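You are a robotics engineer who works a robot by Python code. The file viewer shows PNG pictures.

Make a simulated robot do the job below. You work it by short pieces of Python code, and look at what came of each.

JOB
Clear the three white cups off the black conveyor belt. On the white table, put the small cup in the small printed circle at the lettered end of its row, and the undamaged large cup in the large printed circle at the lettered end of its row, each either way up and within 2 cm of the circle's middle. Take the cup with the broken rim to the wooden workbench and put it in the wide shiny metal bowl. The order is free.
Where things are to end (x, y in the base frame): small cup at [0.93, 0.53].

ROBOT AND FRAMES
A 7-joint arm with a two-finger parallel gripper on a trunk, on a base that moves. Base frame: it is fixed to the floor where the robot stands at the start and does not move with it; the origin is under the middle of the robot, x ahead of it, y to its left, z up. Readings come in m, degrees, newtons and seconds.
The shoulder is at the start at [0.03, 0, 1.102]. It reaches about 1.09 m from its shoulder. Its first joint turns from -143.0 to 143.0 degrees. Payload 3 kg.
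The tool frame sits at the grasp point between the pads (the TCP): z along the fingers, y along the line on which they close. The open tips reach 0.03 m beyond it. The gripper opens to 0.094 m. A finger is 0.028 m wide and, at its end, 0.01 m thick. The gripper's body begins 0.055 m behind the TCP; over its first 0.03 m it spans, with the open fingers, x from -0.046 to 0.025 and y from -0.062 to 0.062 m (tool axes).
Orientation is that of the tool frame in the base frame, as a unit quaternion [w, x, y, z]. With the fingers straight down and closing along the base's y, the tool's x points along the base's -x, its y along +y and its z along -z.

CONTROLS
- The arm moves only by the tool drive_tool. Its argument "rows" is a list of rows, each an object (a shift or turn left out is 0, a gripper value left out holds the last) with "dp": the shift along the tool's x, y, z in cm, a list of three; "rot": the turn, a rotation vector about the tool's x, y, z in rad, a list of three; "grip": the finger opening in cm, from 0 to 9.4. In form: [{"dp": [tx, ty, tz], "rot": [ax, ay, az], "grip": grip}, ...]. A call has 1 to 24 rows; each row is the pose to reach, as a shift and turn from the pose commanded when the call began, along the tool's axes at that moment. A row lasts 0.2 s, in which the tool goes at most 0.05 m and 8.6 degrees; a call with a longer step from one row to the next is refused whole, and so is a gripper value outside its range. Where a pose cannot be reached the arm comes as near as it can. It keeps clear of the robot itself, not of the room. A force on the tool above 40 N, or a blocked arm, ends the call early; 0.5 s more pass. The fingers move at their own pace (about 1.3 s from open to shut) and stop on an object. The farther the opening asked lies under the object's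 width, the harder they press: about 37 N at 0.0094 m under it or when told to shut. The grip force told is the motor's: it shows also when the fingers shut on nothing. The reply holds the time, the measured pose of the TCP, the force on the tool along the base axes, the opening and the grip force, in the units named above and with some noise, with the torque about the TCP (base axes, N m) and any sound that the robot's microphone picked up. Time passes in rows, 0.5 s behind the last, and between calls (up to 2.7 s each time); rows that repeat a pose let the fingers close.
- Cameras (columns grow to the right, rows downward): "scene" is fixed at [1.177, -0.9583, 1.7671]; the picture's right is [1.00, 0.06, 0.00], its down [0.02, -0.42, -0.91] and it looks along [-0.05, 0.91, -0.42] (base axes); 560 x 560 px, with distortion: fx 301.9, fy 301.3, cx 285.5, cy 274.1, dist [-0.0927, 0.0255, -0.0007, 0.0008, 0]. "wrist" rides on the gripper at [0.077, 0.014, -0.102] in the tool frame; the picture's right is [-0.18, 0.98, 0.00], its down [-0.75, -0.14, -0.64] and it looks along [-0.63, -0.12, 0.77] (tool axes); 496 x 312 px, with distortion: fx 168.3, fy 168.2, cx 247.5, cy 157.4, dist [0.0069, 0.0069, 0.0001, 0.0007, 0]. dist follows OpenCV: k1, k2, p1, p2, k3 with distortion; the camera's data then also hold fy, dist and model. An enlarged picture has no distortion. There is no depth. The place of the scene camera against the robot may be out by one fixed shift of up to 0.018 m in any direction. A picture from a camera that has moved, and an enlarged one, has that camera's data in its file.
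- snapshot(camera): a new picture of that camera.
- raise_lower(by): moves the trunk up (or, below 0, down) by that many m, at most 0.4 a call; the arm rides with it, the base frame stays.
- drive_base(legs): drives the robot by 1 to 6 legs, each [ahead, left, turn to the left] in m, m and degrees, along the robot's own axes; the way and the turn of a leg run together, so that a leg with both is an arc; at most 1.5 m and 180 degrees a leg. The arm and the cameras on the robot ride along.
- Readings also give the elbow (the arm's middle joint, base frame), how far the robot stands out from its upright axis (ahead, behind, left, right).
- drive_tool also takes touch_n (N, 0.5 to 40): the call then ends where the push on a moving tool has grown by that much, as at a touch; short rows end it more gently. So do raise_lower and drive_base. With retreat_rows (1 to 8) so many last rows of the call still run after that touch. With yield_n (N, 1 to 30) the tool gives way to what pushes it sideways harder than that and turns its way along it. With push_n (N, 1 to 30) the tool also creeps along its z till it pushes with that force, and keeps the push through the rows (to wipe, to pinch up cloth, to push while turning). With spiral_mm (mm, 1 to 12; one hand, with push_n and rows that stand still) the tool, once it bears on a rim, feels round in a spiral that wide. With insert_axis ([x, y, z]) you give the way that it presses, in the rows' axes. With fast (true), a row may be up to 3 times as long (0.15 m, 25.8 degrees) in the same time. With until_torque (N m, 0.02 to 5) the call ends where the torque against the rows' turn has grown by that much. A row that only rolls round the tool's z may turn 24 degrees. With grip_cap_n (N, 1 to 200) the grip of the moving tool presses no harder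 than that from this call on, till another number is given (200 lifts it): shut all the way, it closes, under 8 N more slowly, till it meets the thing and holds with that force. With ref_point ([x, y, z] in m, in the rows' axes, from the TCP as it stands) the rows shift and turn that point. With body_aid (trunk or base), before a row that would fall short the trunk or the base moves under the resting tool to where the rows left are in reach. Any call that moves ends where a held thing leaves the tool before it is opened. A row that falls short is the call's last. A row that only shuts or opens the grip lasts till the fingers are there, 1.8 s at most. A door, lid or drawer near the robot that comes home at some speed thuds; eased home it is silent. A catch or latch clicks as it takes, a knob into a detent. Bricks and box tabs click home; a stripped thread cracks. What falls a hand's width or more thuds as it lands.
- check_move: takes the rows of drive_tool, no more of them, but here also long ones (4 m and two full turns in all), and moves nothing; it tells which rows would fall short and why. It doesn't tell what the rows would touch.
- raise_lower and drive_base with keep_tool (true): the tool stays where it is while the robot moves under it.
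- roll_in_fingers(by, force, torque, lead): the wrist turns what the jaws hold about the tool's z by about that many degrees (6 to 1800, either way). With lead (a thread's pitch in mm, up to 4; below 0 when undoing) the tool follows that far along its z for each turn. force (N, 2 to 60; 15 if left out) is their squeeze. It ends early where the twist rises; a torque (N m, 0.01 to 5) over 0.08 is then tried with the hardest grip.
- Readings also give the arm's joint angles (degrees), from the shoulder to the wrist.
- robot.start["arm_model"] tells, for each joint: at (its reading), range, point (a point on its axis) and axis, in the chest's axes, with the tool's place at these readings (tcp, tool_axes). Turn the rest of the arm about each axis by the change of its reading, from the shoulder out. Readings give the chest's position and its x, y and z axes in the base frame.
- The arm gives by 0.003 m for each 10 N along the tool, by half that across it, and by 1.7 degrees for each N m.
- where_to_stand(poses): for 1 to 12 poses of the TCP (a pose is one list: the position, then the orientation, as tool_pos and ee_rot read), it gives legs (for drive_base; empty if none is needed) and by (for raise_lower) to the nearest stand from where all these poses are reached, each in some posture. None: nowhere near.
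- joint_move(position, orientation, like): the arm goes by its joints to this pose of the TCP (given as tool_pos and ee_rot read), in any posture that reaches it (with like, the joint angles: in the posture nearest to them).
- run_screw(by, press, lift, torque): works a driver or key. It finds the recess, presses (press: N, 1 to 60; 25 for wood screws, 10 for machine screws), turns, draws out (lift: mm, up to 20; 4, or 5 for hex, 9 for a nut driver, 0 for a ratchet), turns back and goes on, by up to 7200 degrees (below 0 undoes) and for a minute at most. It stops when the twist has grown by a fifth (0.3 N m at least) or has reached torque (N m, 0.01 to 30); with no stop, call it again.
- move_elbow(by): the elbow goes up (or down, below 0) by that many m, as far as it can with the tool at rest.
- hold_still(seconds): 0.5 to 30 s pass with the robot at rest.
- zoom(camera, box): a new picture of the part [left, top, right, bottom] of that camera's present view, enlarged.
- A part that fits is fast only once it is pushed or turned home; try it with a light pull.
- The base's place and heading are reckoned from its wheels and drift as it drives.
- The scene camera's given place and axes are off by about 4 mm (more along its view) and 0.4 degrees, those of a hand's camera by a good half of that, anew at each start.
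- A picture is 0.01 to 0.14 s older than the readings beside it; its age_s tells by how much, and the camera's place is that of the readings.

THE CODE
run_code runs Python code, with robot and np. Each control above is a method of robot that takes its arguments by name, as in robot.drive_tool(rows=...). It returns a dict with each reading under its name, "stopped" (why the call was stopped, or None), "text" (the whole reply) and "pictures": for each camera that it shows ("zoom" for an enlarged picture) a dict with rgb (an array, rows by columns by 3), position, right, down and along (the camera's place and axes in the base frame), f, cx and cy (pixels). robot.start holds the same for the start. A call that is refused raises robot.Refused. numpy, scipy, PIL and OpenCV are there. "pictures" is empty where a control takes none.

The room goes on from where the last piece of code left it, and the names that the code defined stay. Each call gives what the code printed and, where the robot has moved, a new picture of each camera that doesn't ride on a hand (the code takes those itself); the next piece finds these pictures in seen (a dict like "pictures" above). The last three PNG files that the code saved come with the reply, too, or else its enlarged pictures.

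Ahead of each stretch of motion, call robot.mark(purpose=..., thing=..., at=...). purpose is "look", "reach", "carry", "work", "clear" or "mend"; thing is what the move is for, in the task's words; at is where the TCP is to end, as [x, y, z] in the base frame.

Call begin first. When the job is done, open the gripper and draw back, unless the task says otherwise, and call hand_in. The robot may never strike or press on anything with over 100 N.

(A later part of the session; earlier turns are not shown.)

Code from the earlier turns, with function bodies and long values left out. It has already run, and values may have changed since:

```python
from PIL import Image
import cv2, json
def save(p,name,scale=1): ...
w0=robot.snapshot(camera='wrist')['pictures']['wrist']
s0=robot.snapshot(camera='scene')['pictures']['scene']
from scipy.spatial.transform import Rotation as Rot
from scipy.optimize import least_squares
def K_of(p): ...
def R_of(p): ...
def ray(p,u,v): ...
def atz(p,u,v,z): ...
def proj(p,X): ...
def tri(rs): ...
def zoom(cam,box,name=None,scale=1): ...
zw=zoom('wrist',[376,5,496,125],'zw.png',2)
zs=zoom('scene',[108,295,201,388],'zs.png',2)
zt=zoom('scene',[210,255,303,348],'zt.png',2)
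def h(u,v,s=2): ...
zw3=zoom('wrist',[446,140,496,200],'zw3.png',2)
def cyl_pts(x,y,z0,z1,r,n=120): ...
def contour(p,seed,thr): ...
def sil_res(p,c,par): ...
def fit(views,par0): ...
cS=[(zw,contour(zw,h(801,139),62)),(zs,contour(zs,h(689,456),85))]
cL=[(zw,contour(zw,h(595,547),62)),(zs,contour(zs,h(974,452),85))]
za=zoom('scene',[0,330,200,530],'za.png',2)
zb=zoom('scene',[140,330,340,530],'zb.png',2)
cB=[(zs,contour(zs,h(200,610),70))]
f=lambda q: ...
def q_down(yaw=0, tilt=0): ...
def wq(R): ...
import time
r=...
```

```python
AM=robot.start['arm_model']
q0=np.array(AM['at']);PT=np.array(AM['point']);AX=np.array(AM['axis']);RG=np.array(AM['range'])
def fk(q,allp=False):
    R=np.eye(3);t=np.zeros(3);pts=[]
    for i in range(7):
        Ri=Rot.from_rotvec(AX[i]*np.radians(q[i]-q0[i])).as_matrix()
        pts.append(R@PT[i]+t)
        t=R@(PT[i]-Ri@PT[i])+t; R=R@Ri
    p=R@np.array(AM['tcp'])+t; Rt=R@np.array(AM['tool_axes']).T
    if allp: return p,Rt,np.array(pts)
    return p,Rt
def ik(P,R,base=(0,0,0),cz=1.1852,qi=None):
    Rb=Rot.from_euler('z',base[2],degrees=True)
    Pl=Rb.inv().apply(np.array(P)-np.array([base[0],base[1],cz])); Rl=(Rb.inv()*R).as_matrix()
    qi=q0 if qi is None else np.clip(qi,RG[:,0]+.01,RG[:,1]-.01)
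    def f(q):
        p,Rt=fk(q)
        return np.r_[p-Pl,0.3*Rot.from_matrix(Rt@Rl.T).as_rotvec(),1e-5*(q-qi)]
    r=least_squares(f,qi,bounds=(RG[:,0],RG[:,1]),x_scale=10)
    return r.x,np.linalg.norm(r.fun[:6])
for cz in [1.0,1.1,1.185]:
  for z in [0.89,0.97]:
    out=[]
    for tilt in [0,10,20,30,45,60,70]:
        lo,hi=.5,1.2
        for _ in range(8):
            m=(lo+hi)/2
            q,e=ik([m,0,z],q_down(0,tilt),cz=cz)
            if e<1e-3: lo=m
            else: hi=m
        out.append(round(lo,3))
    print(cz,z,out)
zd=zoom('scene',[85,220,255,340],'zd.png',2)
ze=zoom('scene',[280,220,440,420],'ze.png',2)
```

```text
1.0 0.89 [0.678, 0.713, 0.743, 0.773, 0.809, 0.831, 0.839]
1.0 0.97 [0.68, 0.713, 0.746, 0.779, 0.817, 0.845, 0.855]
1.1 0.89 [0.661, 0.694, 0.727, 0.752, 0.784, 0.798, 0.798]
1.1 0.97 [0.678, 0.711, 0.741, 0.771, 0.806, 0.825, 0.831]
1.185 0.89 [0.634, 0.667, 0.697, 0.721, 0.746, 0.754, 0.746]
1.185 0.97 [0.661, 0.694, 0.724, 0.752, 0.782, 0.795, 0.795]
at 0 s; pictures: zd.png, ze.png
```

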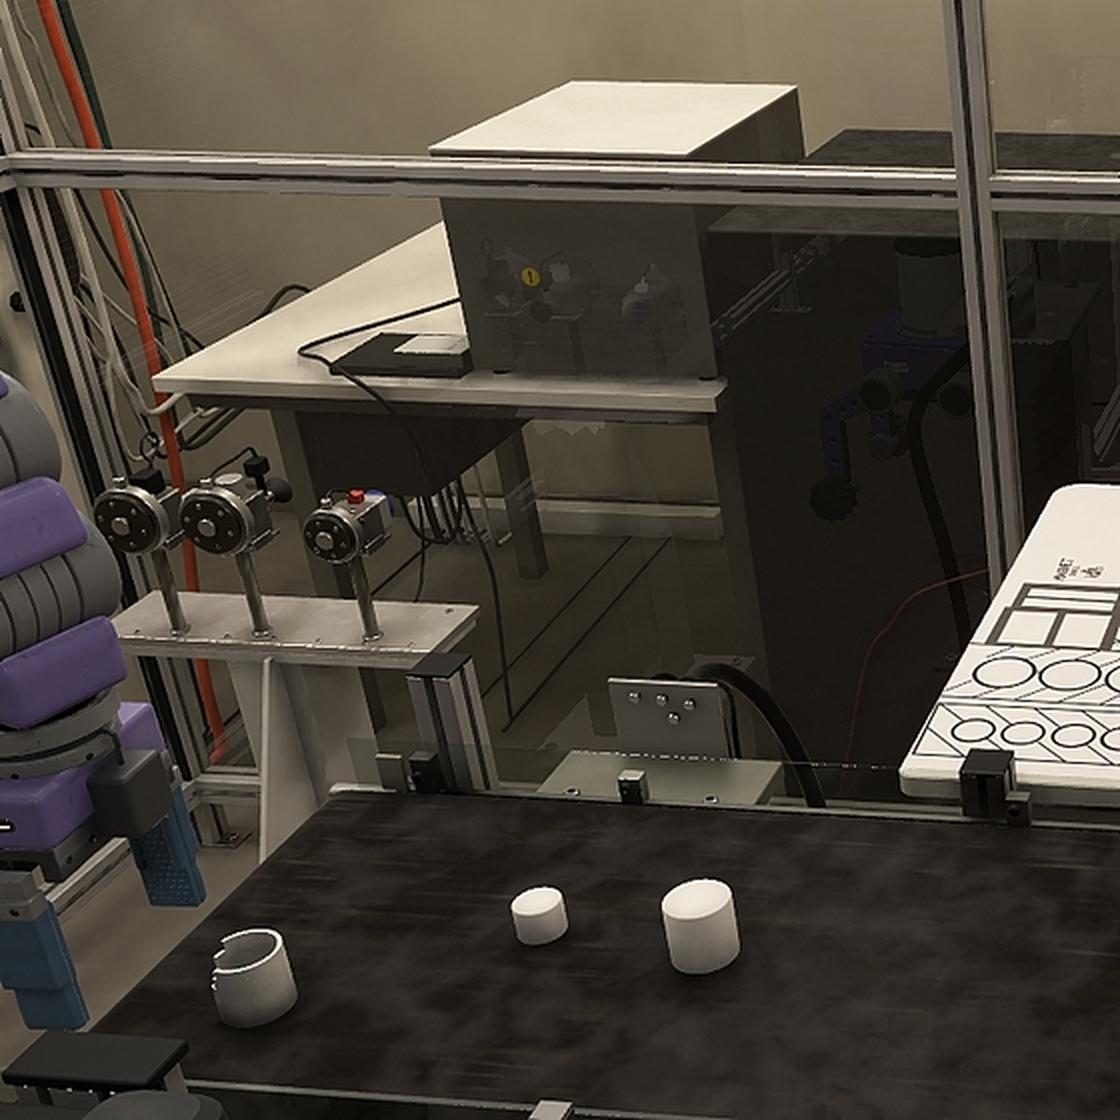

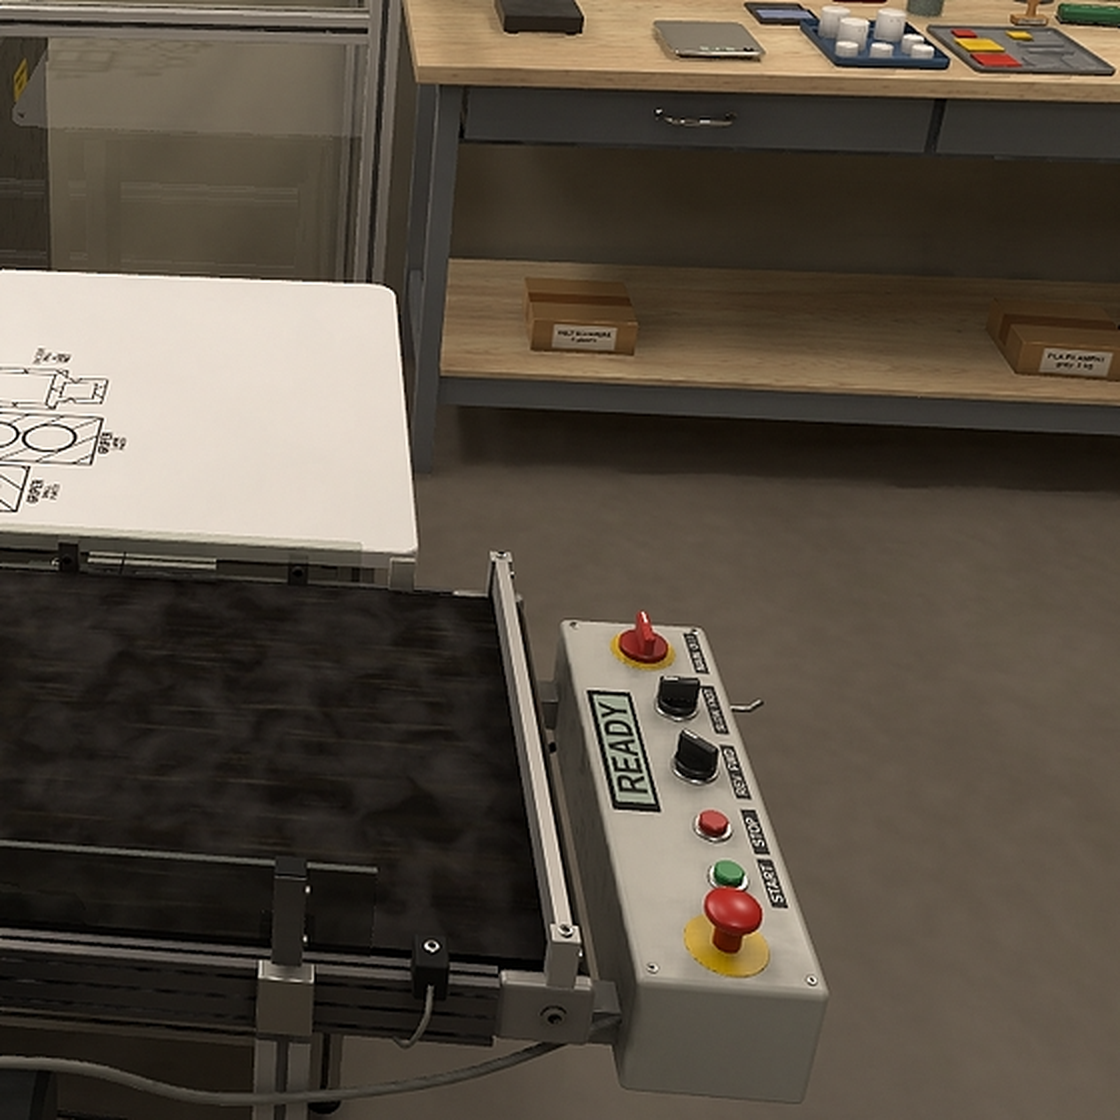

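```python
def RQ(q): return Rot.from_quat([q[1],q[2],q[3],q[0]])
cmdP=np.array(robot.start['tool_pos']);cmdR=RQ(robot.start['ee_rot'])
def row(P,R,g=None,P0=None,R0=None):
    P0=cmdP if P0 is None else P0; R0=cmdR if R0 is None else R0
    d={'dp':[float(x) for x in R0.inv().apply(np.array(P)-P0)*100],'rot':[float(x) for x in (R0.inv()*R).as_rotvec()]}
    if g is not None: d['grip']=float(g)
    return d
for tilt in [0,20,45,70]:
    rows=[row([x,0,.9],q_down(0,tilt)) for x in np.arange(.6,1.11,.025)]
    r=robot.check_move(rows=rows); print(tilt,r.keys());print(r['text'])
```

```text
0 dict_keys(['stopped', 'text', 'would fall short', 'pictures'])
would fall short: row 8, 9, 10, 11, 12, 13, 14, 15, 16, 17, 18, 19, 20, 21 (row 8: the arm can't take that pose from this posture; short by 0.018 m and 0.0 degrees; no clear posture reaches the last pose from here; it does with the base 0.45 m ahead and 0.0 to the left; with body_aid the robot looks for a place from which the rows are in reach)
20 dict_keys(['stopped', 'text', 'would fall short', 'pictures'])
would fall short: row 11, 12, 13, 14, 15, 16, 17, 18, 19, 20, 21 (row 11: joint 2 at its end (1 is at the shoulder); short by 0.013 m and 0.0 degrees; no clear posture reaches the last pose from here; it does with the base 0.3 m ahead and 0.0 to the left; with body_aid the robot looks for a place from which the rows are in reach)
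45 dict_keys(['stopped', 'text', 'would fall short', 'pictures'])
would fall short: row 14, 15, 16, 17, 18, 19, 20, 21 (row 14: joint 2 at its end (1 is at the shoulder); short by 0.015 m and 0.0 degrees; no clear posture reaches the last pose from here; it does with the base 0.2 m ahead and 0.0 to the left; with body_aid the robot looks for a place from which the rows are in reach)
70 dict_keys(['stopped', 'text', 'would fall short', 'pictures'])
would fall short: row 15, 16, 17, 18, 19, 20, 21 (row 15: joint 2 at its end (1 is at the shoulder); short by 0.019 m and 0.0 degrees; no clear posture reaches the last pose from here; it does with the base 0.2 m ahead and 0.0 to the left; with body_aid the robot looks for a place from which the rows are in reach)
at 0 s; pictures: scene
```

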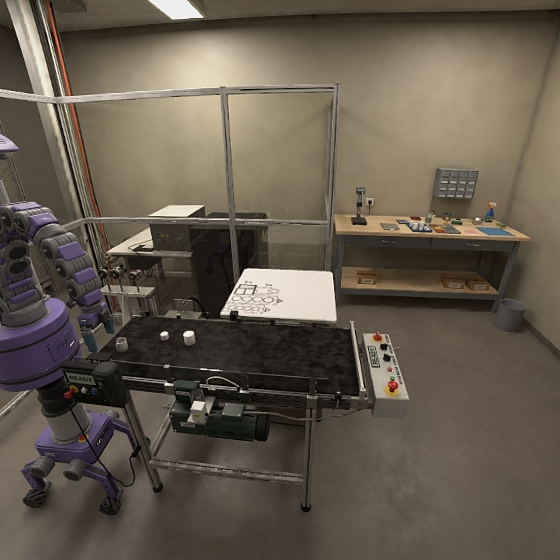

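```python
zw4=zoom('wrist',[205,100,335,190],'zw4.png',2)
zw5=zoom('wrist',[0,110,200,312],'zw5.png',2)
zm=zoom('scene',[160,355,275,450],'zm.png',2)
print('trolley wheels',atz(w0,*h(178,357),0.03),atz(w0,*h(130,362),0.03),atz(w0,*h(243,417),0.03))
print('wall',atz(w0,*h(0,272),0),atz(w0,*h(115,360),0))
```

```text
trolley wheels [ 1.3982 -2.0263  0.03  ] [ 1.3849 -2.2949  0.03  ] [ 1.9528 -2.0572  0.03  ]
wall [ 0.8266 -2.365   0.    ] [ 1.3802 -2.4087  0.    ]
at 0 s; pictures: zw4.png, zw5.png, zm.png
```

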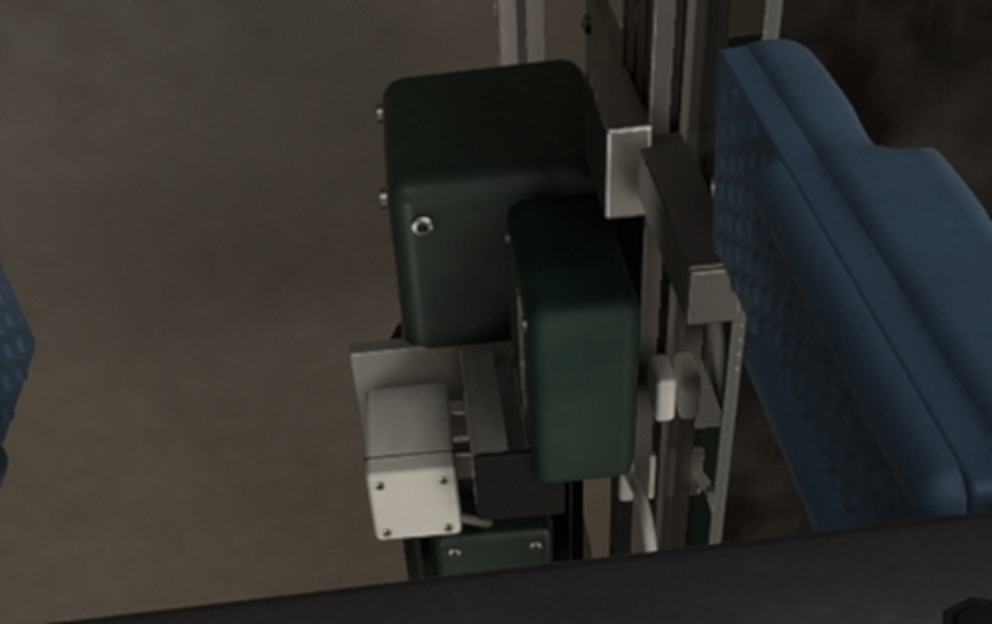

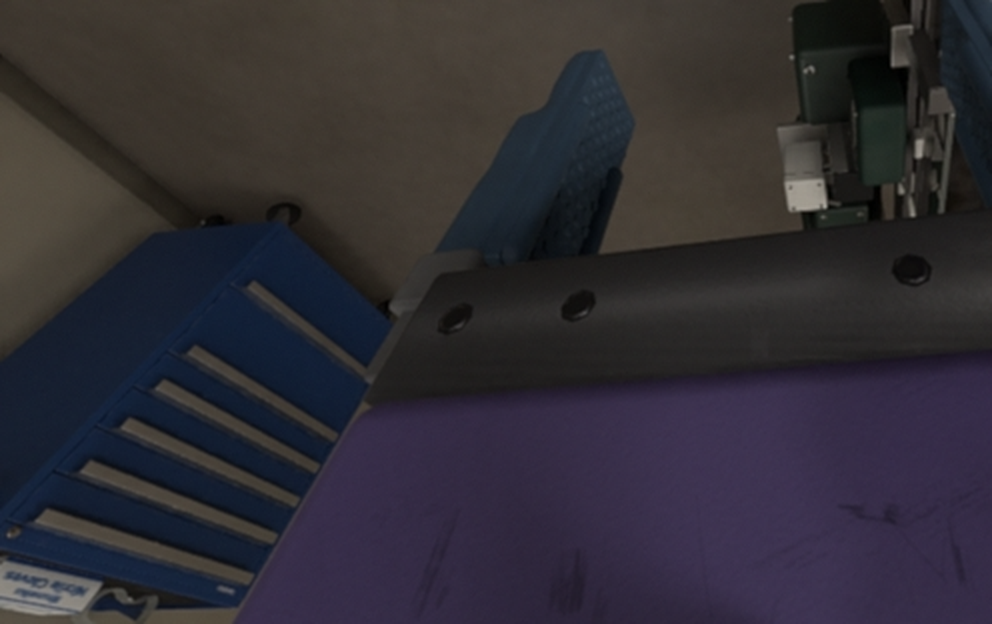

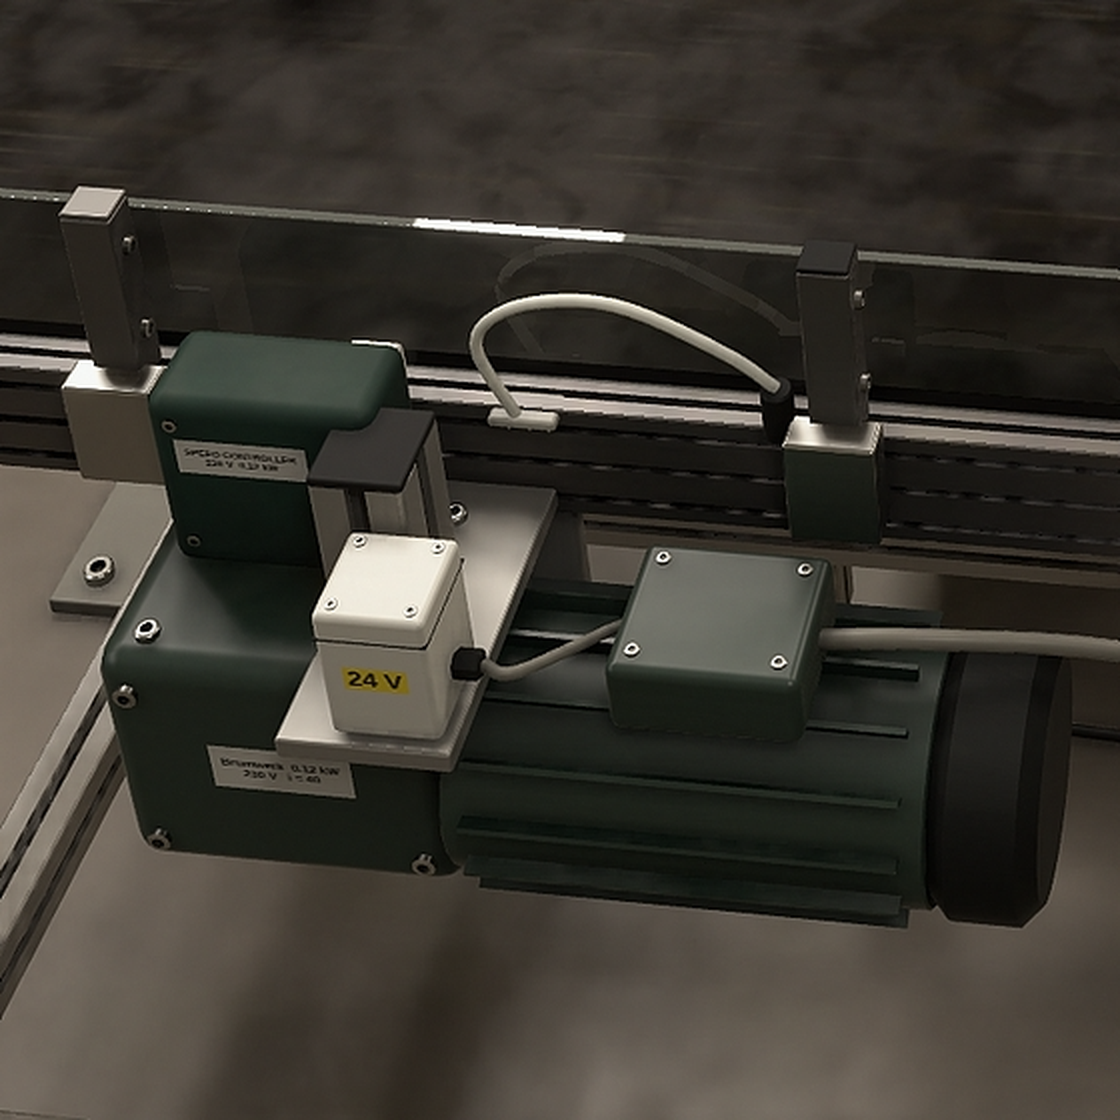

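```python
def T(n,a,ua,b,ub):
    X,e=tri([ray(a,*h(*ua)),ray(b,*h(*ub))]);print(n,X,round(e[0],4));return X
T('24V screw SW',zw4,(380,486),zm,(330,604))
T('24V screw SE',zw4,(387,533),zm,(411,610))
T('plate SW',zw4,(352,352),zm,(277,739))
T('gear screw',zw4,(421,226),zm,(147,630))
T('term screw',zw4,(454,552),zm,(631,649))
T('post top SW',zw4,(474,455),zm,(308,481))
T('guard post SW',zw4,(691,273),zm,(61,214))
T('speed ctl',zw4,(580,390),zm,(280,372))
zw6=zoom('wrist',[200,0,340,95],'zw6.png',2)
zp=zoom('scene',[45,335,140,430],'zp.png',2)
# overlay circles of robot drum
zr=zoom('scene',[0,270,150,470])
im=cv2.resize(np.asarray(zr['rgb']).astype(np.uint8),None,fx=2,fy=2)
for z,r,c in [(0.87,.235,(255,0,0)),(0.9,.235,(0,255,0)),(1.08,.235,(255,255,0)),(.6,.1,(0,255,255)),(.75,.1,(255,0,255))]:
    uv=proj(zr,cyl_pts(0,0,z,z,r))*2
    for u in uv: cv2.circle(im,(int(u[0]),int(u[1])),1,c,-1)
Image.fromarray(im).save('zr.png')
```

```text
24V screw SW [ 0.7919 -0.2019  0.8678] 0.0021
24V screw SE [ 0.8238 -0.2034  0.8678] 0.0016
plate SW [ 0.7641 -0.2095  0.8001] 0.002
gear screw [ 0.6951 -0.166   0.8055] 0.0026
term screw [ 0.8981 -0.1761  0.8182] 0.001
post top SW [ 0.7683 -0.1563  0.8813] 0.0016
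guard post SW [ 0.644  -0.0783  0.9428] 0.0023
speed ctl [ 0.738  -0.1074  0.8858] 0.0007
at 0 s; pictures: zw6.png, zp.png, zr.png
```

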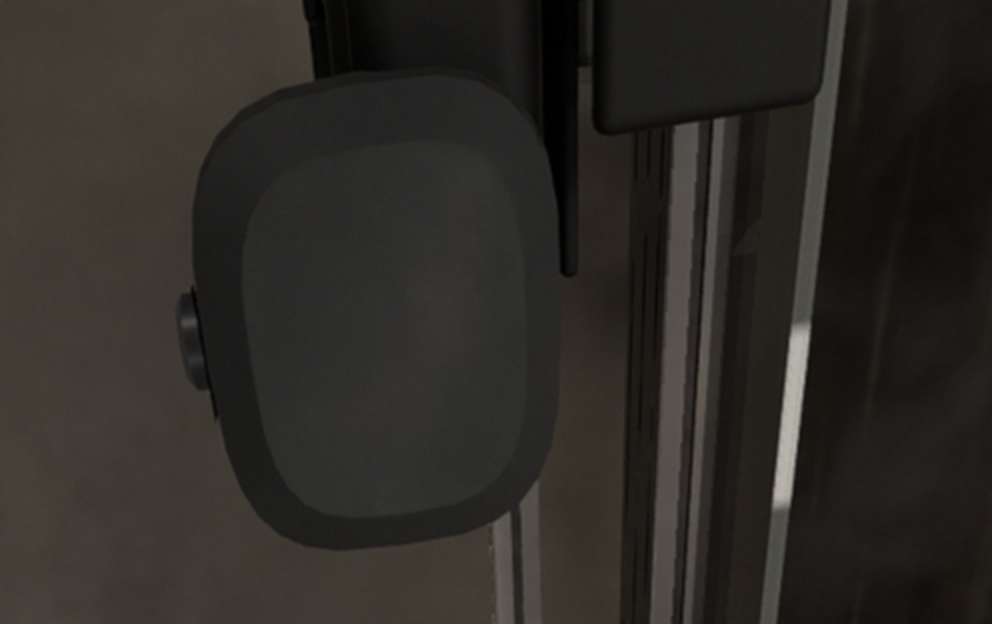

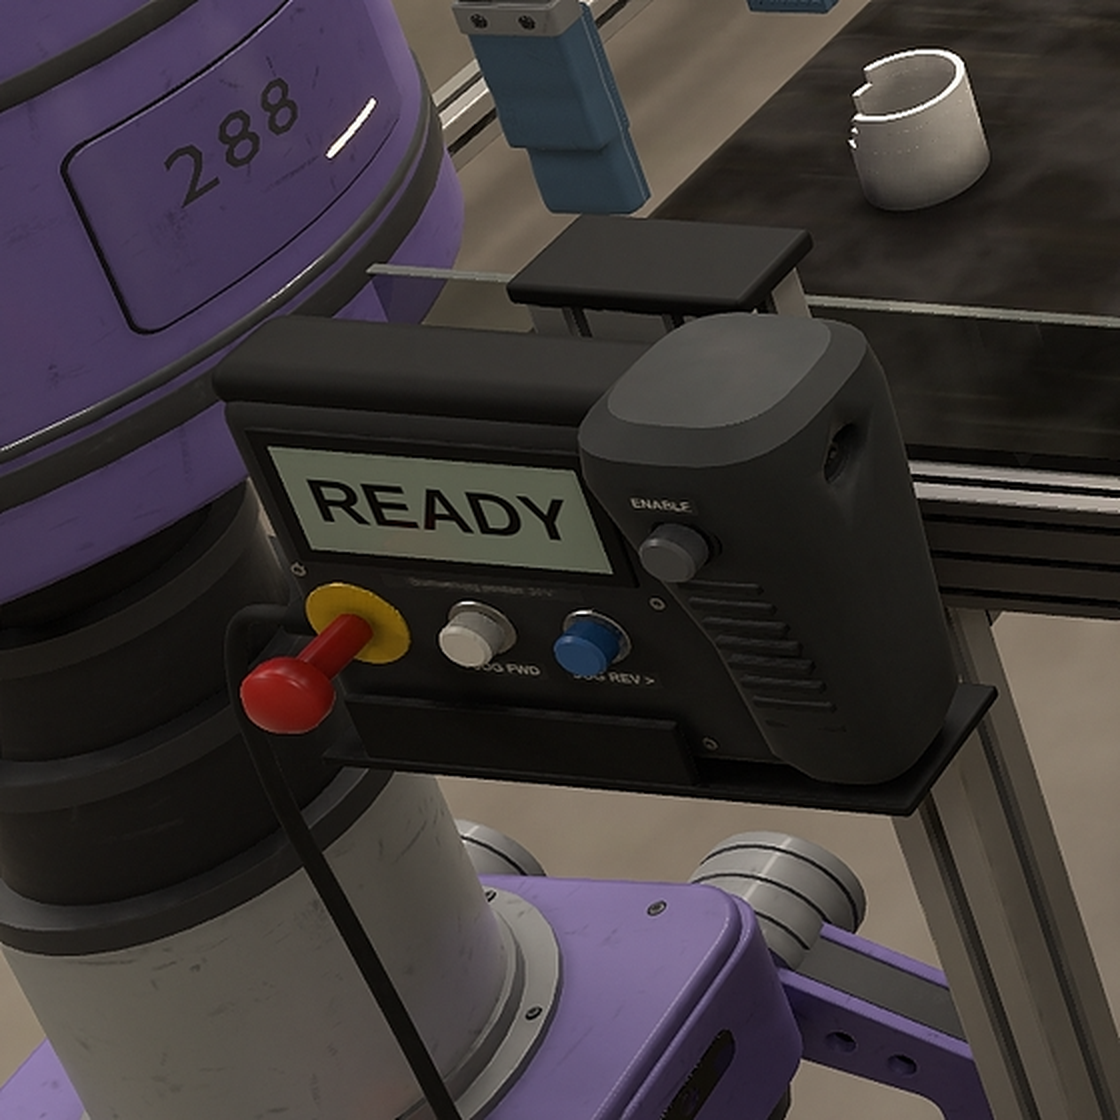

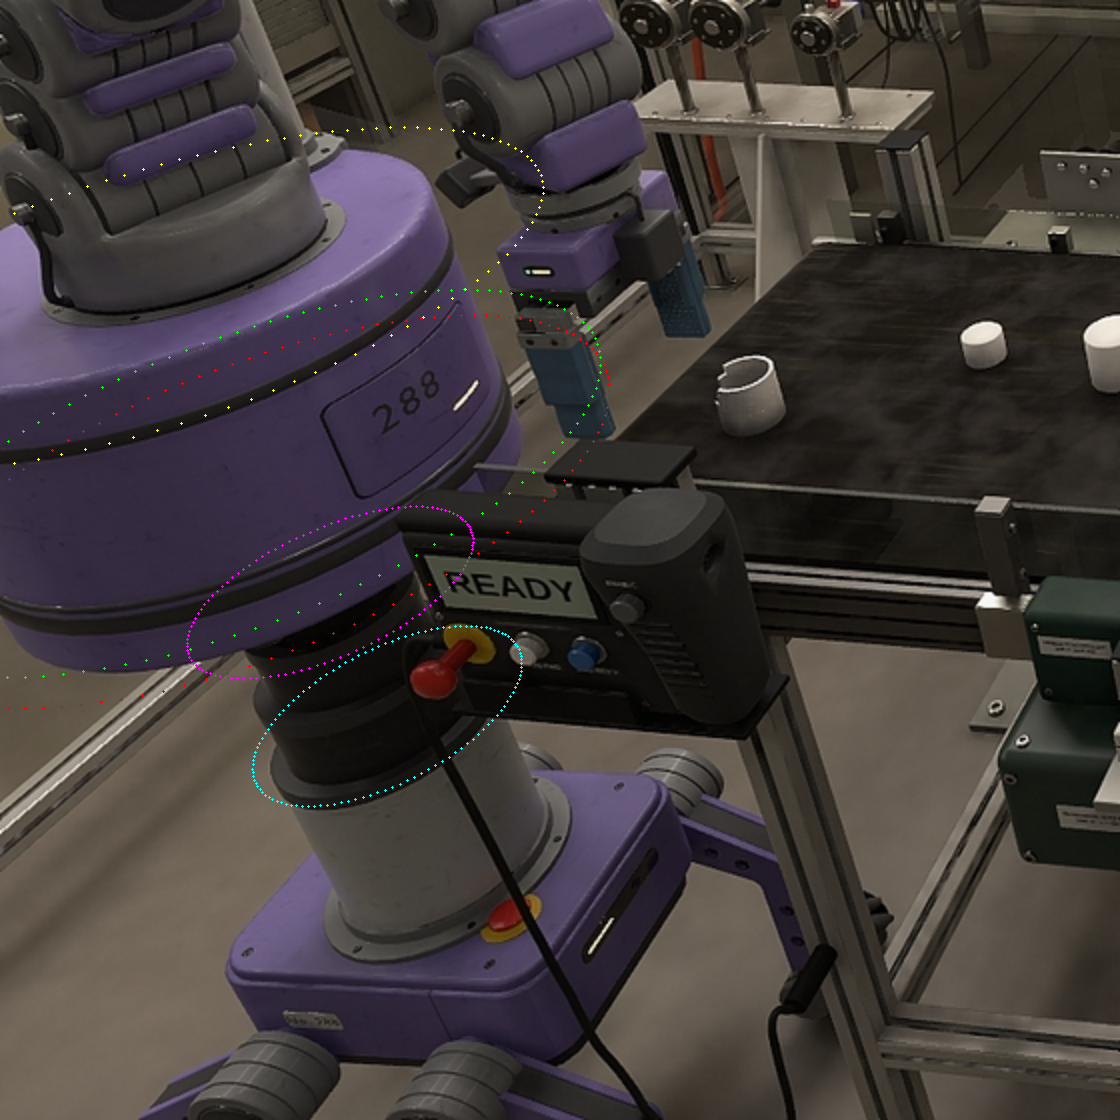

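```python
import re
def first_short(rows):
    r=robot.check_move(rows=rows); t=r['text']
    m=re.search(r'row (\d+)',t)
    if not m: return None,None,t
    s=re.search(r'short by ([\d.]+) m',t)
    return int(m.group(1))-1,float(s.group(1)) if s else None,t
xs=np.arange(.6,1.1,.025)
for z in [.85,.9,.95,1.0,1.08]:
    o=[]
    for tilt in [0,10,20,30,35,45,55]:
        i,s,t=first_short([row([x,0,z],q_down(0,tilt)) for x in xs])
        o.append(None if i is None else round(xs[i]-s,3))
    print(z,o)
T('pendant top',zw6,(385,330),zp,(722,372))
T('post top SE',zw6,(600,128),zp,(745,298))
```

```text
0.85 [np.float64(0.75), np.float64(0.791), np.float64(0.828), np.float64(0.859), np.float64(0.872), np.float64(0.893), np.float64(0.904)]
0.9 [np.float64(0.757), np.float64(0.799), np.float64(0.837), np.float64(0.871), np.float64(0.886), np.float64(0.91), np.float64(0.926)]
0.95 [np.float64(0.763), np.float64(0.804), np.float64(0.844), np.float64(0.879), np.float64(0.894), np.float64(0.92), np.float64(0.939)]
1.0 [np.float64(0.764), np.float64(0.804), np.float64(0.845), np.float64(0.882), np.float64(0.898), np.float64(0.927), np.float64(0.949)]
1.08 [np.float64(0.758), np.float64(0.799), np.float64(0.842), np.float64(0.881), np.float64(0.899), np.float64(0.93), np.float64(0.955)]
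pendant top [ 0.4526 -0.1499  0.9926] 0.0039
post top SE [ 0.4297 -0.1047  0.9852] 0.0034
at 0 s; pictures: scene
```

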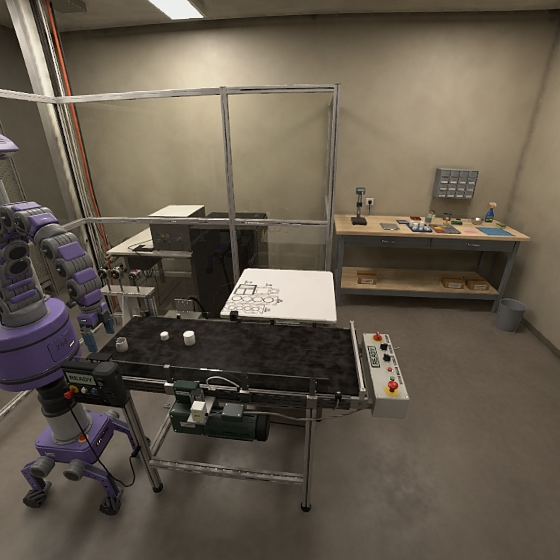

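```python
from scipy.spatial.transform import Slerp
from scipy.special import comb
last=robot.start
def upd(r):
    global last,cmdP,cmdR
    last=r; cmdP=np.array(r['tool_pos']); cmdR=RQ(r['ee_rot'])
def show(r):
    print({k:r[k] for k in ['stopped','time_s','tool_pos','ee_rot','ft_force','width','gripper_force','joint angles','robot x, y, heading','chest position','stands out'] if k in r})
    ex=[l for l in r['text'].split('\n') if l.split(':')[0] not in r or 'sound' in l]
    if ex: print(ex)
def plan(ctrl,R1=None,grip=None,v=0.042,w=7.0,nmin=3,rspan=(0,1)):
    C=np.array([cmdP]+[np.array(c,float) for c in ctrl]); n=len(C)-1
    t=np.linspace(0,1,400)
    B=sum(comb(n,i)*np.outer((1-t)**(n-i)*t**i,C[i]) for i in range(n+1))
    s=np.r_[0,np.cumsum(np.linalg.norm(np.diff(B,axis=0),axis=1))]; L=max(s[-1],1e-9)
    R1=cmdR if R1 is None else R1
    sl=Slerp([0,1],Rot.concatenate([cmdR,R1]))
    for N in range(nmin,25):
        u=np.arange(0,N+1)/N
        vel=np.minimum(1,np.minimum(t,1-t)/0.3); e=np.cumsum(vel); e=np.interp(u,t,e/e[-1])
        P=np.c_[[np.interp(e*L,s,B[:,k]) for k in range(3)]].T
        Rs=sl(np.clip((e-rspan[0])/(rspan[1]-rspan[0]),0,1))
        if np.linalg.norm(np.diff(P,axis=0),axis=1).max()<=v and np.degrees((Rs[:-1].inv()*Rs[1:]).magnitude()).max()<=w: break
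    return [row(P[i],Rs[i],grip) for i in range(1,N+1)]
def run(rows,check=True,**kw):
    if check:
        c=robot.check_move(rows=rows)
        if re.search(r'row \d',c['text']): print('NOT RUN',c['text']); return None
    r=robot.drive_tool(rows=rows,**kw); upd(r); show(r); return r
print('west fence',atz(za,*h(0,510),.15),atz(za,*h(160,365),.15))
Rs=q_down(23,22); zt_=Rs.apply([0,0,1])
cupS=np.array([.513,.214])
G=np.r_[cupS,0.881]-0.021*zt_
pre=G-0.085*zt_
print(G,pre)
rows=plan([[.47,.12,1.14],pre],Rs,7.5)
print(len(rows),robot.check_move(rows=rows)['text'])
robot.mark(purpose='reach',thing='small cup',at=[float(x) for x in G])
r=run(rows)
w1=robot.snapshot(camera='wrist')['pictures']['wrist'];save(w1,'w1.png',2)
u=proj(w1,np.r_[cupS,.877])[0];print(u)
z1=zoom('wrist',[int(u[0]-50),int(u[1]-35),int(u[0]+50),int(u[1]+35)],'z1.png',2)
```

```text
west fence [-0.7621  0.179   0.15  ] [-0.7642  0.3964  0.15  ]
[0.5058 0.2109 0.9005] [0.4764 0.1985 0.9793]
15 every row is in reach
{'stopped': None, 'time_s': 4.2, 'tool_pos': [0.4736, 0.1991, 0.982], 'ee_rot': [0.185, -0.195, 0.962, 0.037], 'ft_force': [-0.7, 0.0, -0.9], 'width': 0.075, 'gripper_force': 0.0, 'joint angles': [-24.8, 13.2, 2.0, 32.7, 12.0, -4.2, -13.4], 'robot x, y, heading': [0.0015, -0.0012, 0.3], 'chest position': [0.003, 0.0024, 1.1865], 'stands out': [0.514, 0.265, 0.253, 0.235]}
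[247.4897  96.8805]
at 4 s; pictures: scene, w1.png, z1.png
```

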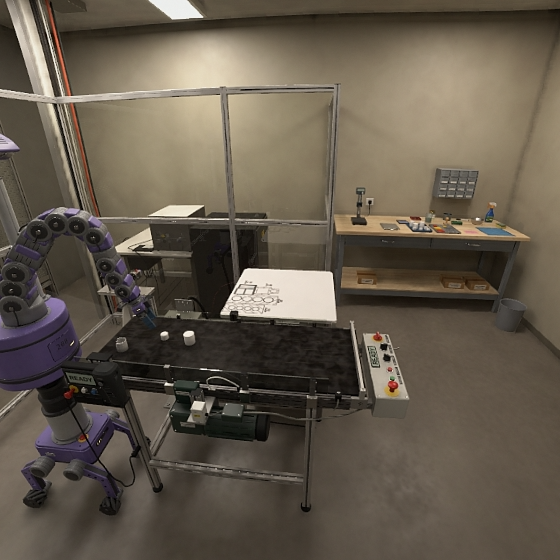

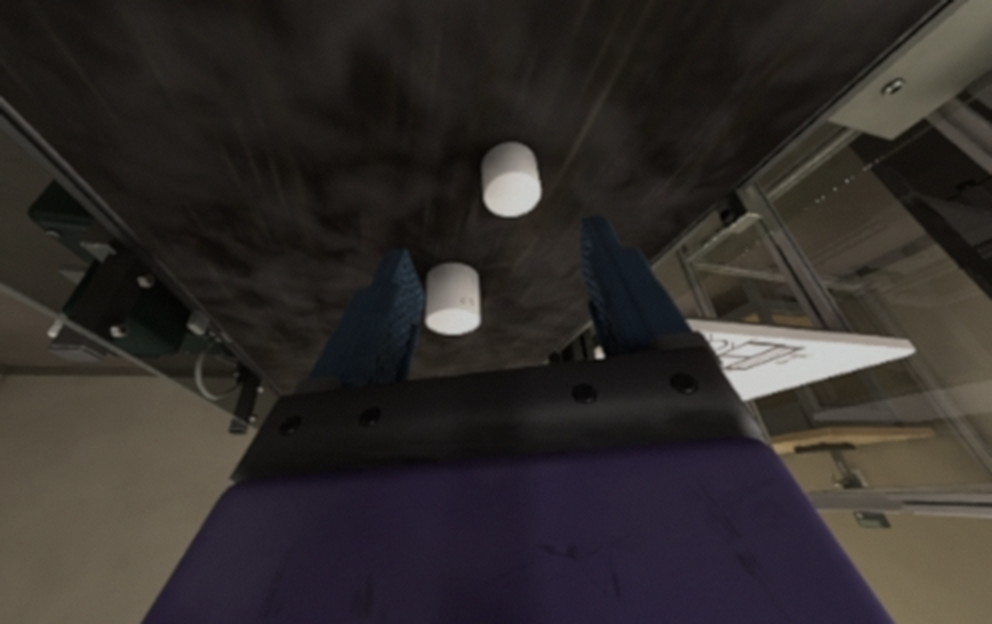

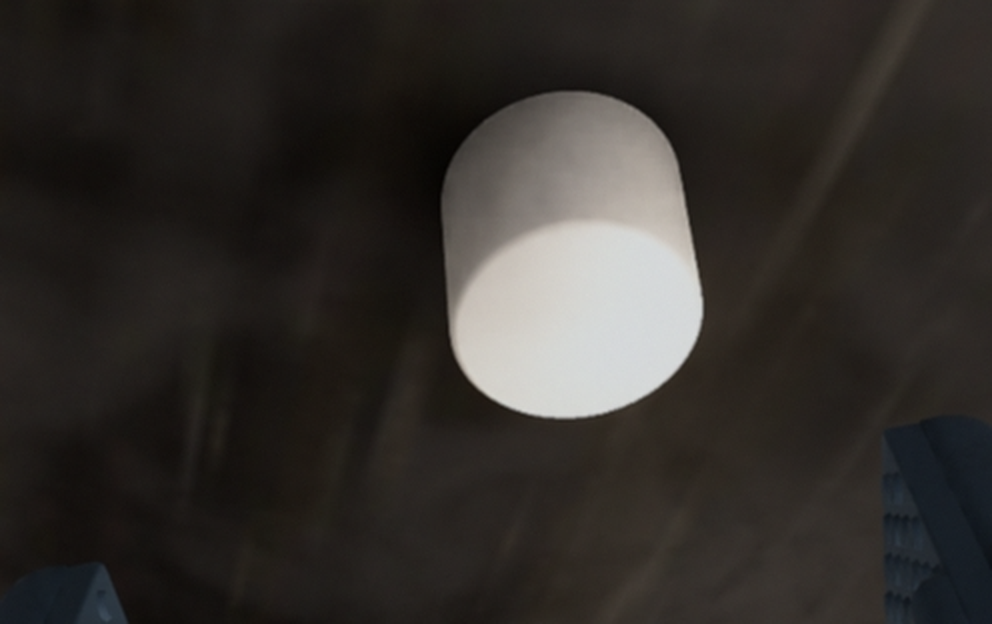

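```python
z1L=zoom('wrist',[186,122,266,174],'z1L.png',2)
c1=contour(z1,h(575,300),60); c1L=contour(z1L,h(496,330),95)
def overlay(p,pars,name,cs=None,pts=None):
    im=cv2.resize(np.asarray(p['rgb']).astype(np.uint8),None,fx=2,fy=2,interpolation=cv2.INTER_CUBIC)
    for par in pars:
        for u in (proj(p,cyl_pts(*par,n=60))+.5)*2-.5: cv2.circle(im,(int(round(u[0])),int(round(u[1]))),1,(255,0,0),-1)
    if cs is not None:
        for u in (cs+.5)*2-.5: cv2.circle(im,(int(round(u[0])),int(round(u[1]))),1,(0,255,0),-1)
    if pts is not None:
        for u in (proj(p,pts)+.5)*2-.5:
            if np.all(np.abs(u)<5000): cv2.circle(im,(int(round(u[0])),int(round(u[1]))),3,(255,0,255),-1)
    Image.fromarray(im).save(name)
fS,e=fit([(z1,c1),cS[0]],[.512,.215,.86,.89,.018]);print('wrist only',fS,e)
print('close+scene',fit([(z1,c1),cS[1]],[.512,.215,.86,.89,.018]))
fL,e=fit([(z1L,c1L),cL[0]],[.647,.193,.86,.91,.025]);print('L wrist only',fL,e)
print('L close+scene',fit([(z1L,c1L),cL[1]],[.647,.193,.86,.91,.025]))
for z0 in [.855,.86,.865]:
    r=least_squares(lambda q: sil_res(z1,c1,[q[0],q[1],z0,q[2],q[3]]),[.51,.21,.89,.018],x_scale=.01);print(z0,r.x,np.std(r.fun))
    r=least_squares(lambda q: sil_res(z1L,c1L,[q[0],q[1],z0,q[2],q[3]]),[.64,.2,.91,.025],x_scale=.01);print(z0,r.x,np.std(r.fun))
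print(w1['position'],cmdP+cmdR.apply([.077,.014,-.102]))
zs1=zoom('scene',[115,280,208,373])
tips=[cmdP+cmdR.apply([a,b,.03]) for a in (-.014,.014) for b in (-.0375,.0375)]
overlay(zs1,[fS,fL],'o1.png',pts=tips)
zf=zoom('wrist',[170,90,330,190]);overlay(zf,[fL],'o2.png',pts=tips)
```

```text
wrist only [0.5153 0.2265 0.8467 0.874  0.0188] 2.3279512235163877
close+scene (array([0.5071, 0.2231, 0.8575, 0.8831, 0.0178]), np.float64(1.9527690123303352))
L wrist only [0.6545 0.2046 0.8484 0.8971 0.0252] 8.780899471666393
L close+scene (array([0.643 , 0.2029, 0.8549, 0.9028, 0.0242]), np.float64(9.567748745237417))
0.855 [0.509 0.224 0.881 0.018] 0.3990648584677627
0.855 [0.6477 0.2055 0.9013 0.023 ] 10.317929571782168
0.86 [0.5053 0.2225 0.8853 0.0175] 0.39906485846023
0.86 [0.6404 0.2045 0.9051 0.0224] 10.31792957702147
0.865 [0.5017 0.2211 0.8896 0.0171] 0.39906485844272627
0.865 [0.6332 0.2036 0.9089 0.0218] 10.317929575737354
[0.3673 0.1683 1.0482] [0.3674 0.1695 1.0482]
at 4 s; pictures: z1L.png, o1.png, o2.png
```

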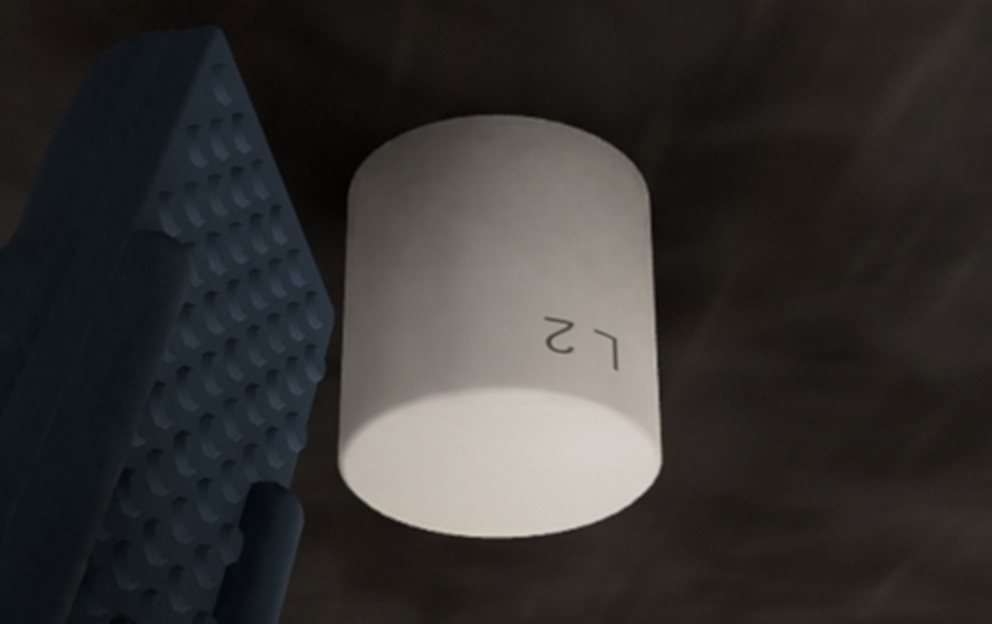

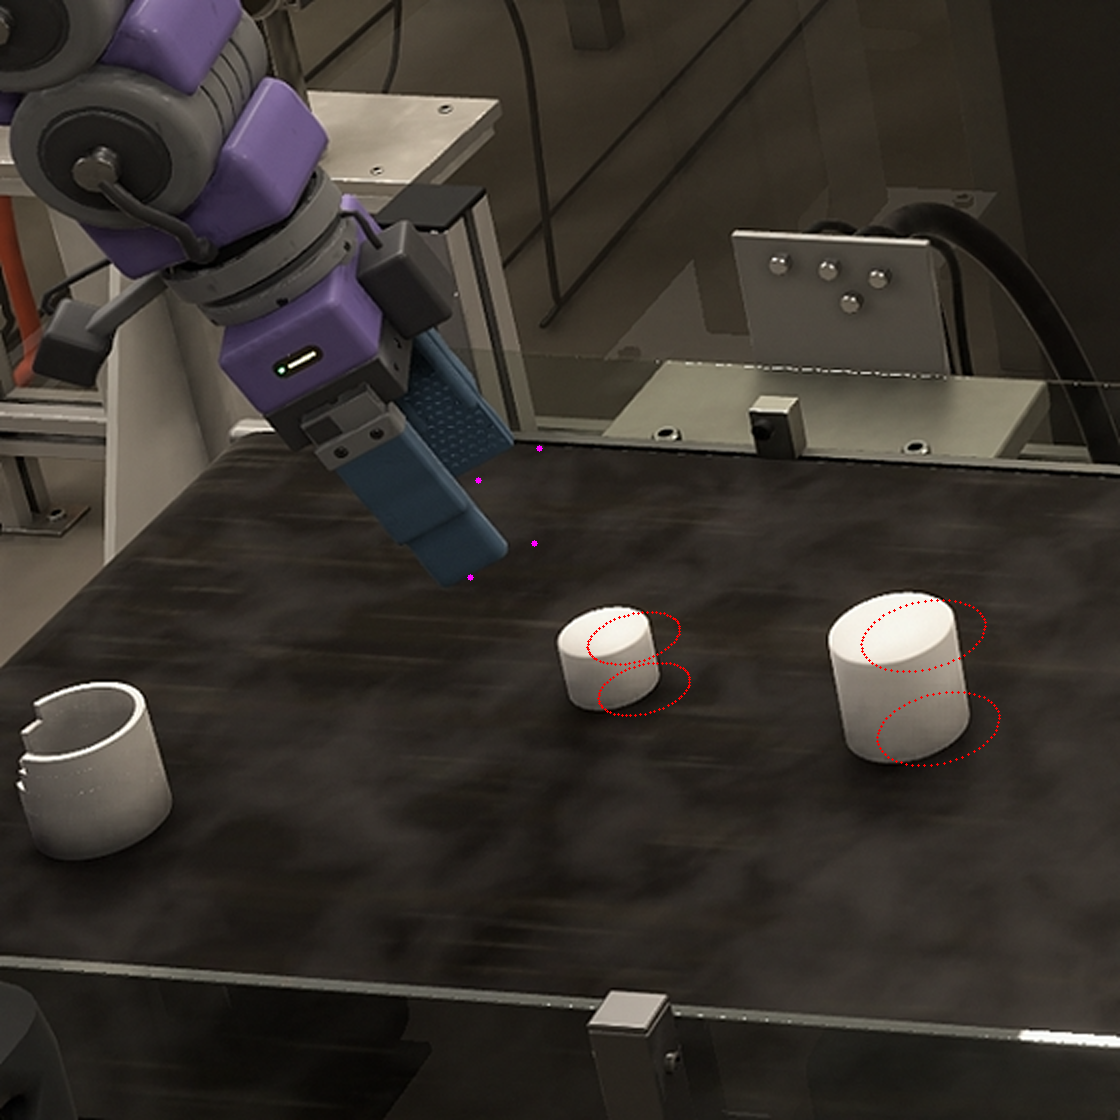

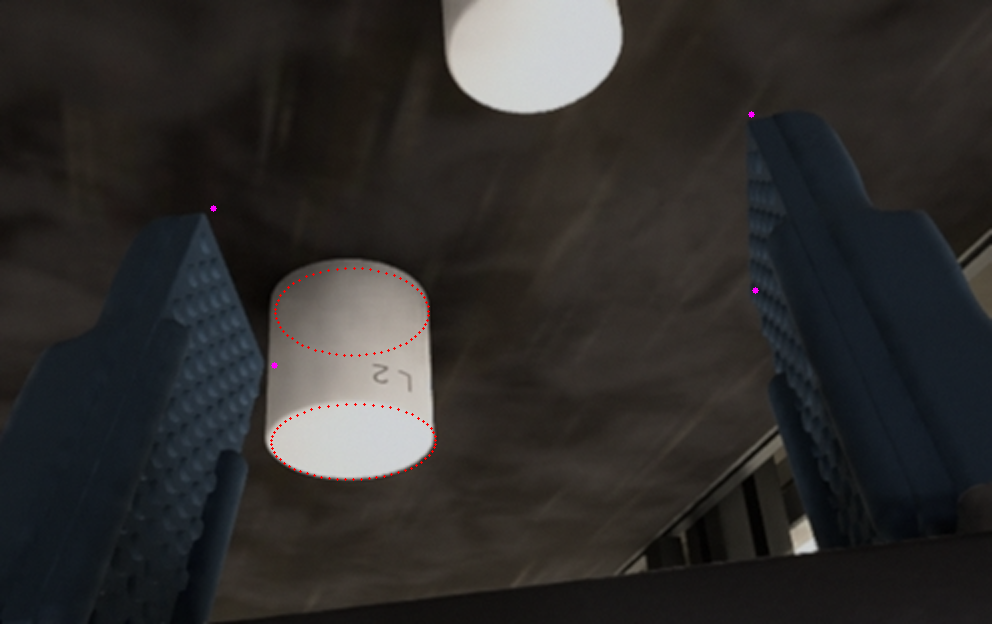

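```python
c1L=contour(z1L,h(496,330),70)
def corr(p,dt,dr):
    q=dict(p); Rm=Rot.from_rotvec(dr).as_matrix()@R_of(p)
    q['right'],q['down'],q['along']=Rm; q['position']=np.array(p['position'])+dt; return q
P1,R1=cmdP.copy(),cmdR
P0,R0=np.array(robot.start['tool_pos']),RQ(robot.start['ee_rot'])
known=[(zs1,(513,443),P1+R1.apply([-.014,.0375,.03])),(zs1,(455,475),P1+R1.apply([.014,.0375,.03])),
       (zs,(87,466),P0+R0.apply([-.014,.047,.03]))]
knownw=[(zf,(204,213),P1+R1.apply([.014,-.038,.03])),(zf,(264,365),P1+R1.apply([-.014,-.038,.03])),(zf,(747,117),P1+R1.apply([.014,.038,.03])),(zf,(752,290),P1+R1.apply([-.014,.038,.03]))]
pairs=[(zw3,(808,283),zt,(554,645)),(zw3,(550,399),zt,(633,699)),(zw3,(751,502),zt,(799,595)),(zw3,(803,205),zt,(346,667)),
 (zw4,(380,486),zm,(330,604)),(zw4,(387,533),zm,(411,610)),(zw4,(421,226),zm,(147,630)),(zw4,(454,552),zm,(631,649)),(zw4,(691,273),zm,(61,214))]
def ba(x,out=False):
    S=lambda p: corr(p,x[:3],x[3:6]); W=lambda p: corr(p,R_of(p).T@x[6:9],x[9:12])
    zb_=x[12]; cs=[x[13],x[14],zb_,x[15],x[16]]; cl=[x[17],x[18],zb_,x[19],x[20]]
    res=[x[:3]/.01,x[3:6]/.006,x[6:9]/.002,x[9:12]/.004]
    for p,uv,X in known: res.append((proj(S(p),X)[0]-h(*uv))/p['f']/.001)
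    for p,uv,X in knownw: res.append((proj(W(p),X)[0]-h(*uv))/p['f']/.005)
    Xs=[]
    for a,ua,b,ub in pairs:
        (o1,r1),(o2,r2)=ray(W(a),*h(*ua)),ray(S(b),*h(*ub)); n=np.cross(r1,r2)
        res.append([(o1-o2)@n/np.linalg.norm(n)/.002]); Xs.append(tri([(o1,r1),(o2,r2)])[0])
    for p,c,par,F,sg in [(z1,c1,cs,W,.002),(z1L,c1L,cl,W,.002),(zw,cS[0][1],cs,W,.003),(zw,cL[0][1],cl,W,.003),(zs,cS[1][1],cs,S,.001),(zs,cL[1][1],cl,S,.001)]:
        res.append(sil_res(F(p),c,par)/p['f']/sg/np.sqrt(len(c)/6))
    if out: return Xs
    return np.concatenate(res)
r=least_squares(ba,np.r_[np.zeros(12),.85,.515,.226,.875,.018,.654,.205,.9,.025],x_scale=.01,loss='soft_l1')
X=r.x;print(X,r.cost);print(np.array(ba(X,True)))
SC=lambda p: corr(p,X[:3],X[3:6]); WC=lambda p: corr(p,R_of(p).T@X[6:9],X[9:12])
```

```text
[ 0.0079  0.0037  0.0045  0.0063 -0.0018 -0.0021  0.001  -0.0002 -0.0003
 -0.0006 -0.0005  0.0073  0.8495  0.5128  0.226   0.8756  0.0187  0.6515
  0.2048  0.8981  0.0255] 25.80259596094268
[[ 0.9305  0.5348  0.8452]
 [ 0.9751  0.4873  0.8455]
 [ 1.0462  0.5872  0.8451]
 [ 0.848   0.4477  0.8848]
 [ 0.798  -0.1999  0.8622]
 [ 0.8303 -0.2014  0.8623]
 [ 0.7001 -0.164   0.7988]
 [ 0.905  -0.1737  0.8117]
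 [ 0.6492 -0.0742  0.9358]]
at 4 s; pictures: none, as the robot has not moved
```

```python
cupS=np.array([.5128,.226])
G=np.r_[cupS,0.8685]-0.021*zt_
robot.mark(purpose='reach',thing='small cup',at=[float(x) for x in G])
r=run(plan([G-0.045*zt_,G],Rs,6.0,v=0.022))
z2=zoom('wrist',[180,85,320,195])
c2=contour(z2,(248,150),60)
for z0 in [.845,.85,.855]:
    rr=least_squares(lambda q: sil_res(WC(z2),c2,[q[0],q[1],z0,q[2],q[3]]),[.51,.22,.88,.018],x_scale=.01,loss='soft_l1');print(z0,rr.x,np.std(rr.fun))
print(fit([(WC(z1),c1),(WC(z2),c2)],[.512,.226,.85,.876,.018]))
overlay(WC(z2),[[.5128,.226,.8495,.8756,.0187]],'o2.png')
zs2=zoom('scene',[115,280,208,373],'zs2.png',1.5)
```

```text
{'stopped': None, 'time_s': 6.0, 'tool_pos': [0.5081, 0.2246, 0.8877], 'ee_rot': [0.188, -0.194, 0.962, 0.037], 'ft_force': [-0.4, 0.5, 0.3], 'width': 0.06, 'gripper_force': 0.0, 'joint angles': [-27.5, 19.2, 3.8, 29.2, 10.4, -5.8, -13.1], 'robot x, y, heading': [0.0015, -0.0012, 0.3], 'chest position': [0.0035, 0.0029, 1.1865], 'stands out': [0.544, 0.265, 0.271, 0.235]}
Traceback (most recent call last):
  File "code16", line 9, in <module>
    rr=least_squares(lambda q: sil_res(WC(z2),c2,[q[0],q[1],z0,q[2],q[3]]),[.51,.22,.88,.018],x_scale=.01,loss='soft_l1');print(z0,rr.x,np.std(rr.fun))
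  File "code16", line 9, in <lambda>
    rr=least_squares(lambda q: sil_res(WC(z2),c2,[q[0],q[1],z0,q[2],q[3]]),[.51,.22,.88,.018],x_scale=.01,loss='soft_l1');print(z0,rr.x,np.std(rr.fun))
                               ~~~~~~~^^^^^^^^^^^^^^^^^^^^^^^^^^^^^^^^^^^^
  File "code5", line 27, in sil_res
    return (c@H.equations[:,:2].T+H.equations[:,2]).max(1)
            ~^~~~~~~~~~~~~~~~~~~~
ValueError: matmul: Input operand 0 does not have enough dimensions (has 0, gufunc core with signature (n?,k),(k,m?)->(n?,m?) requires 1)
at 6 s; pictures: scene, 123_zoom.png
```

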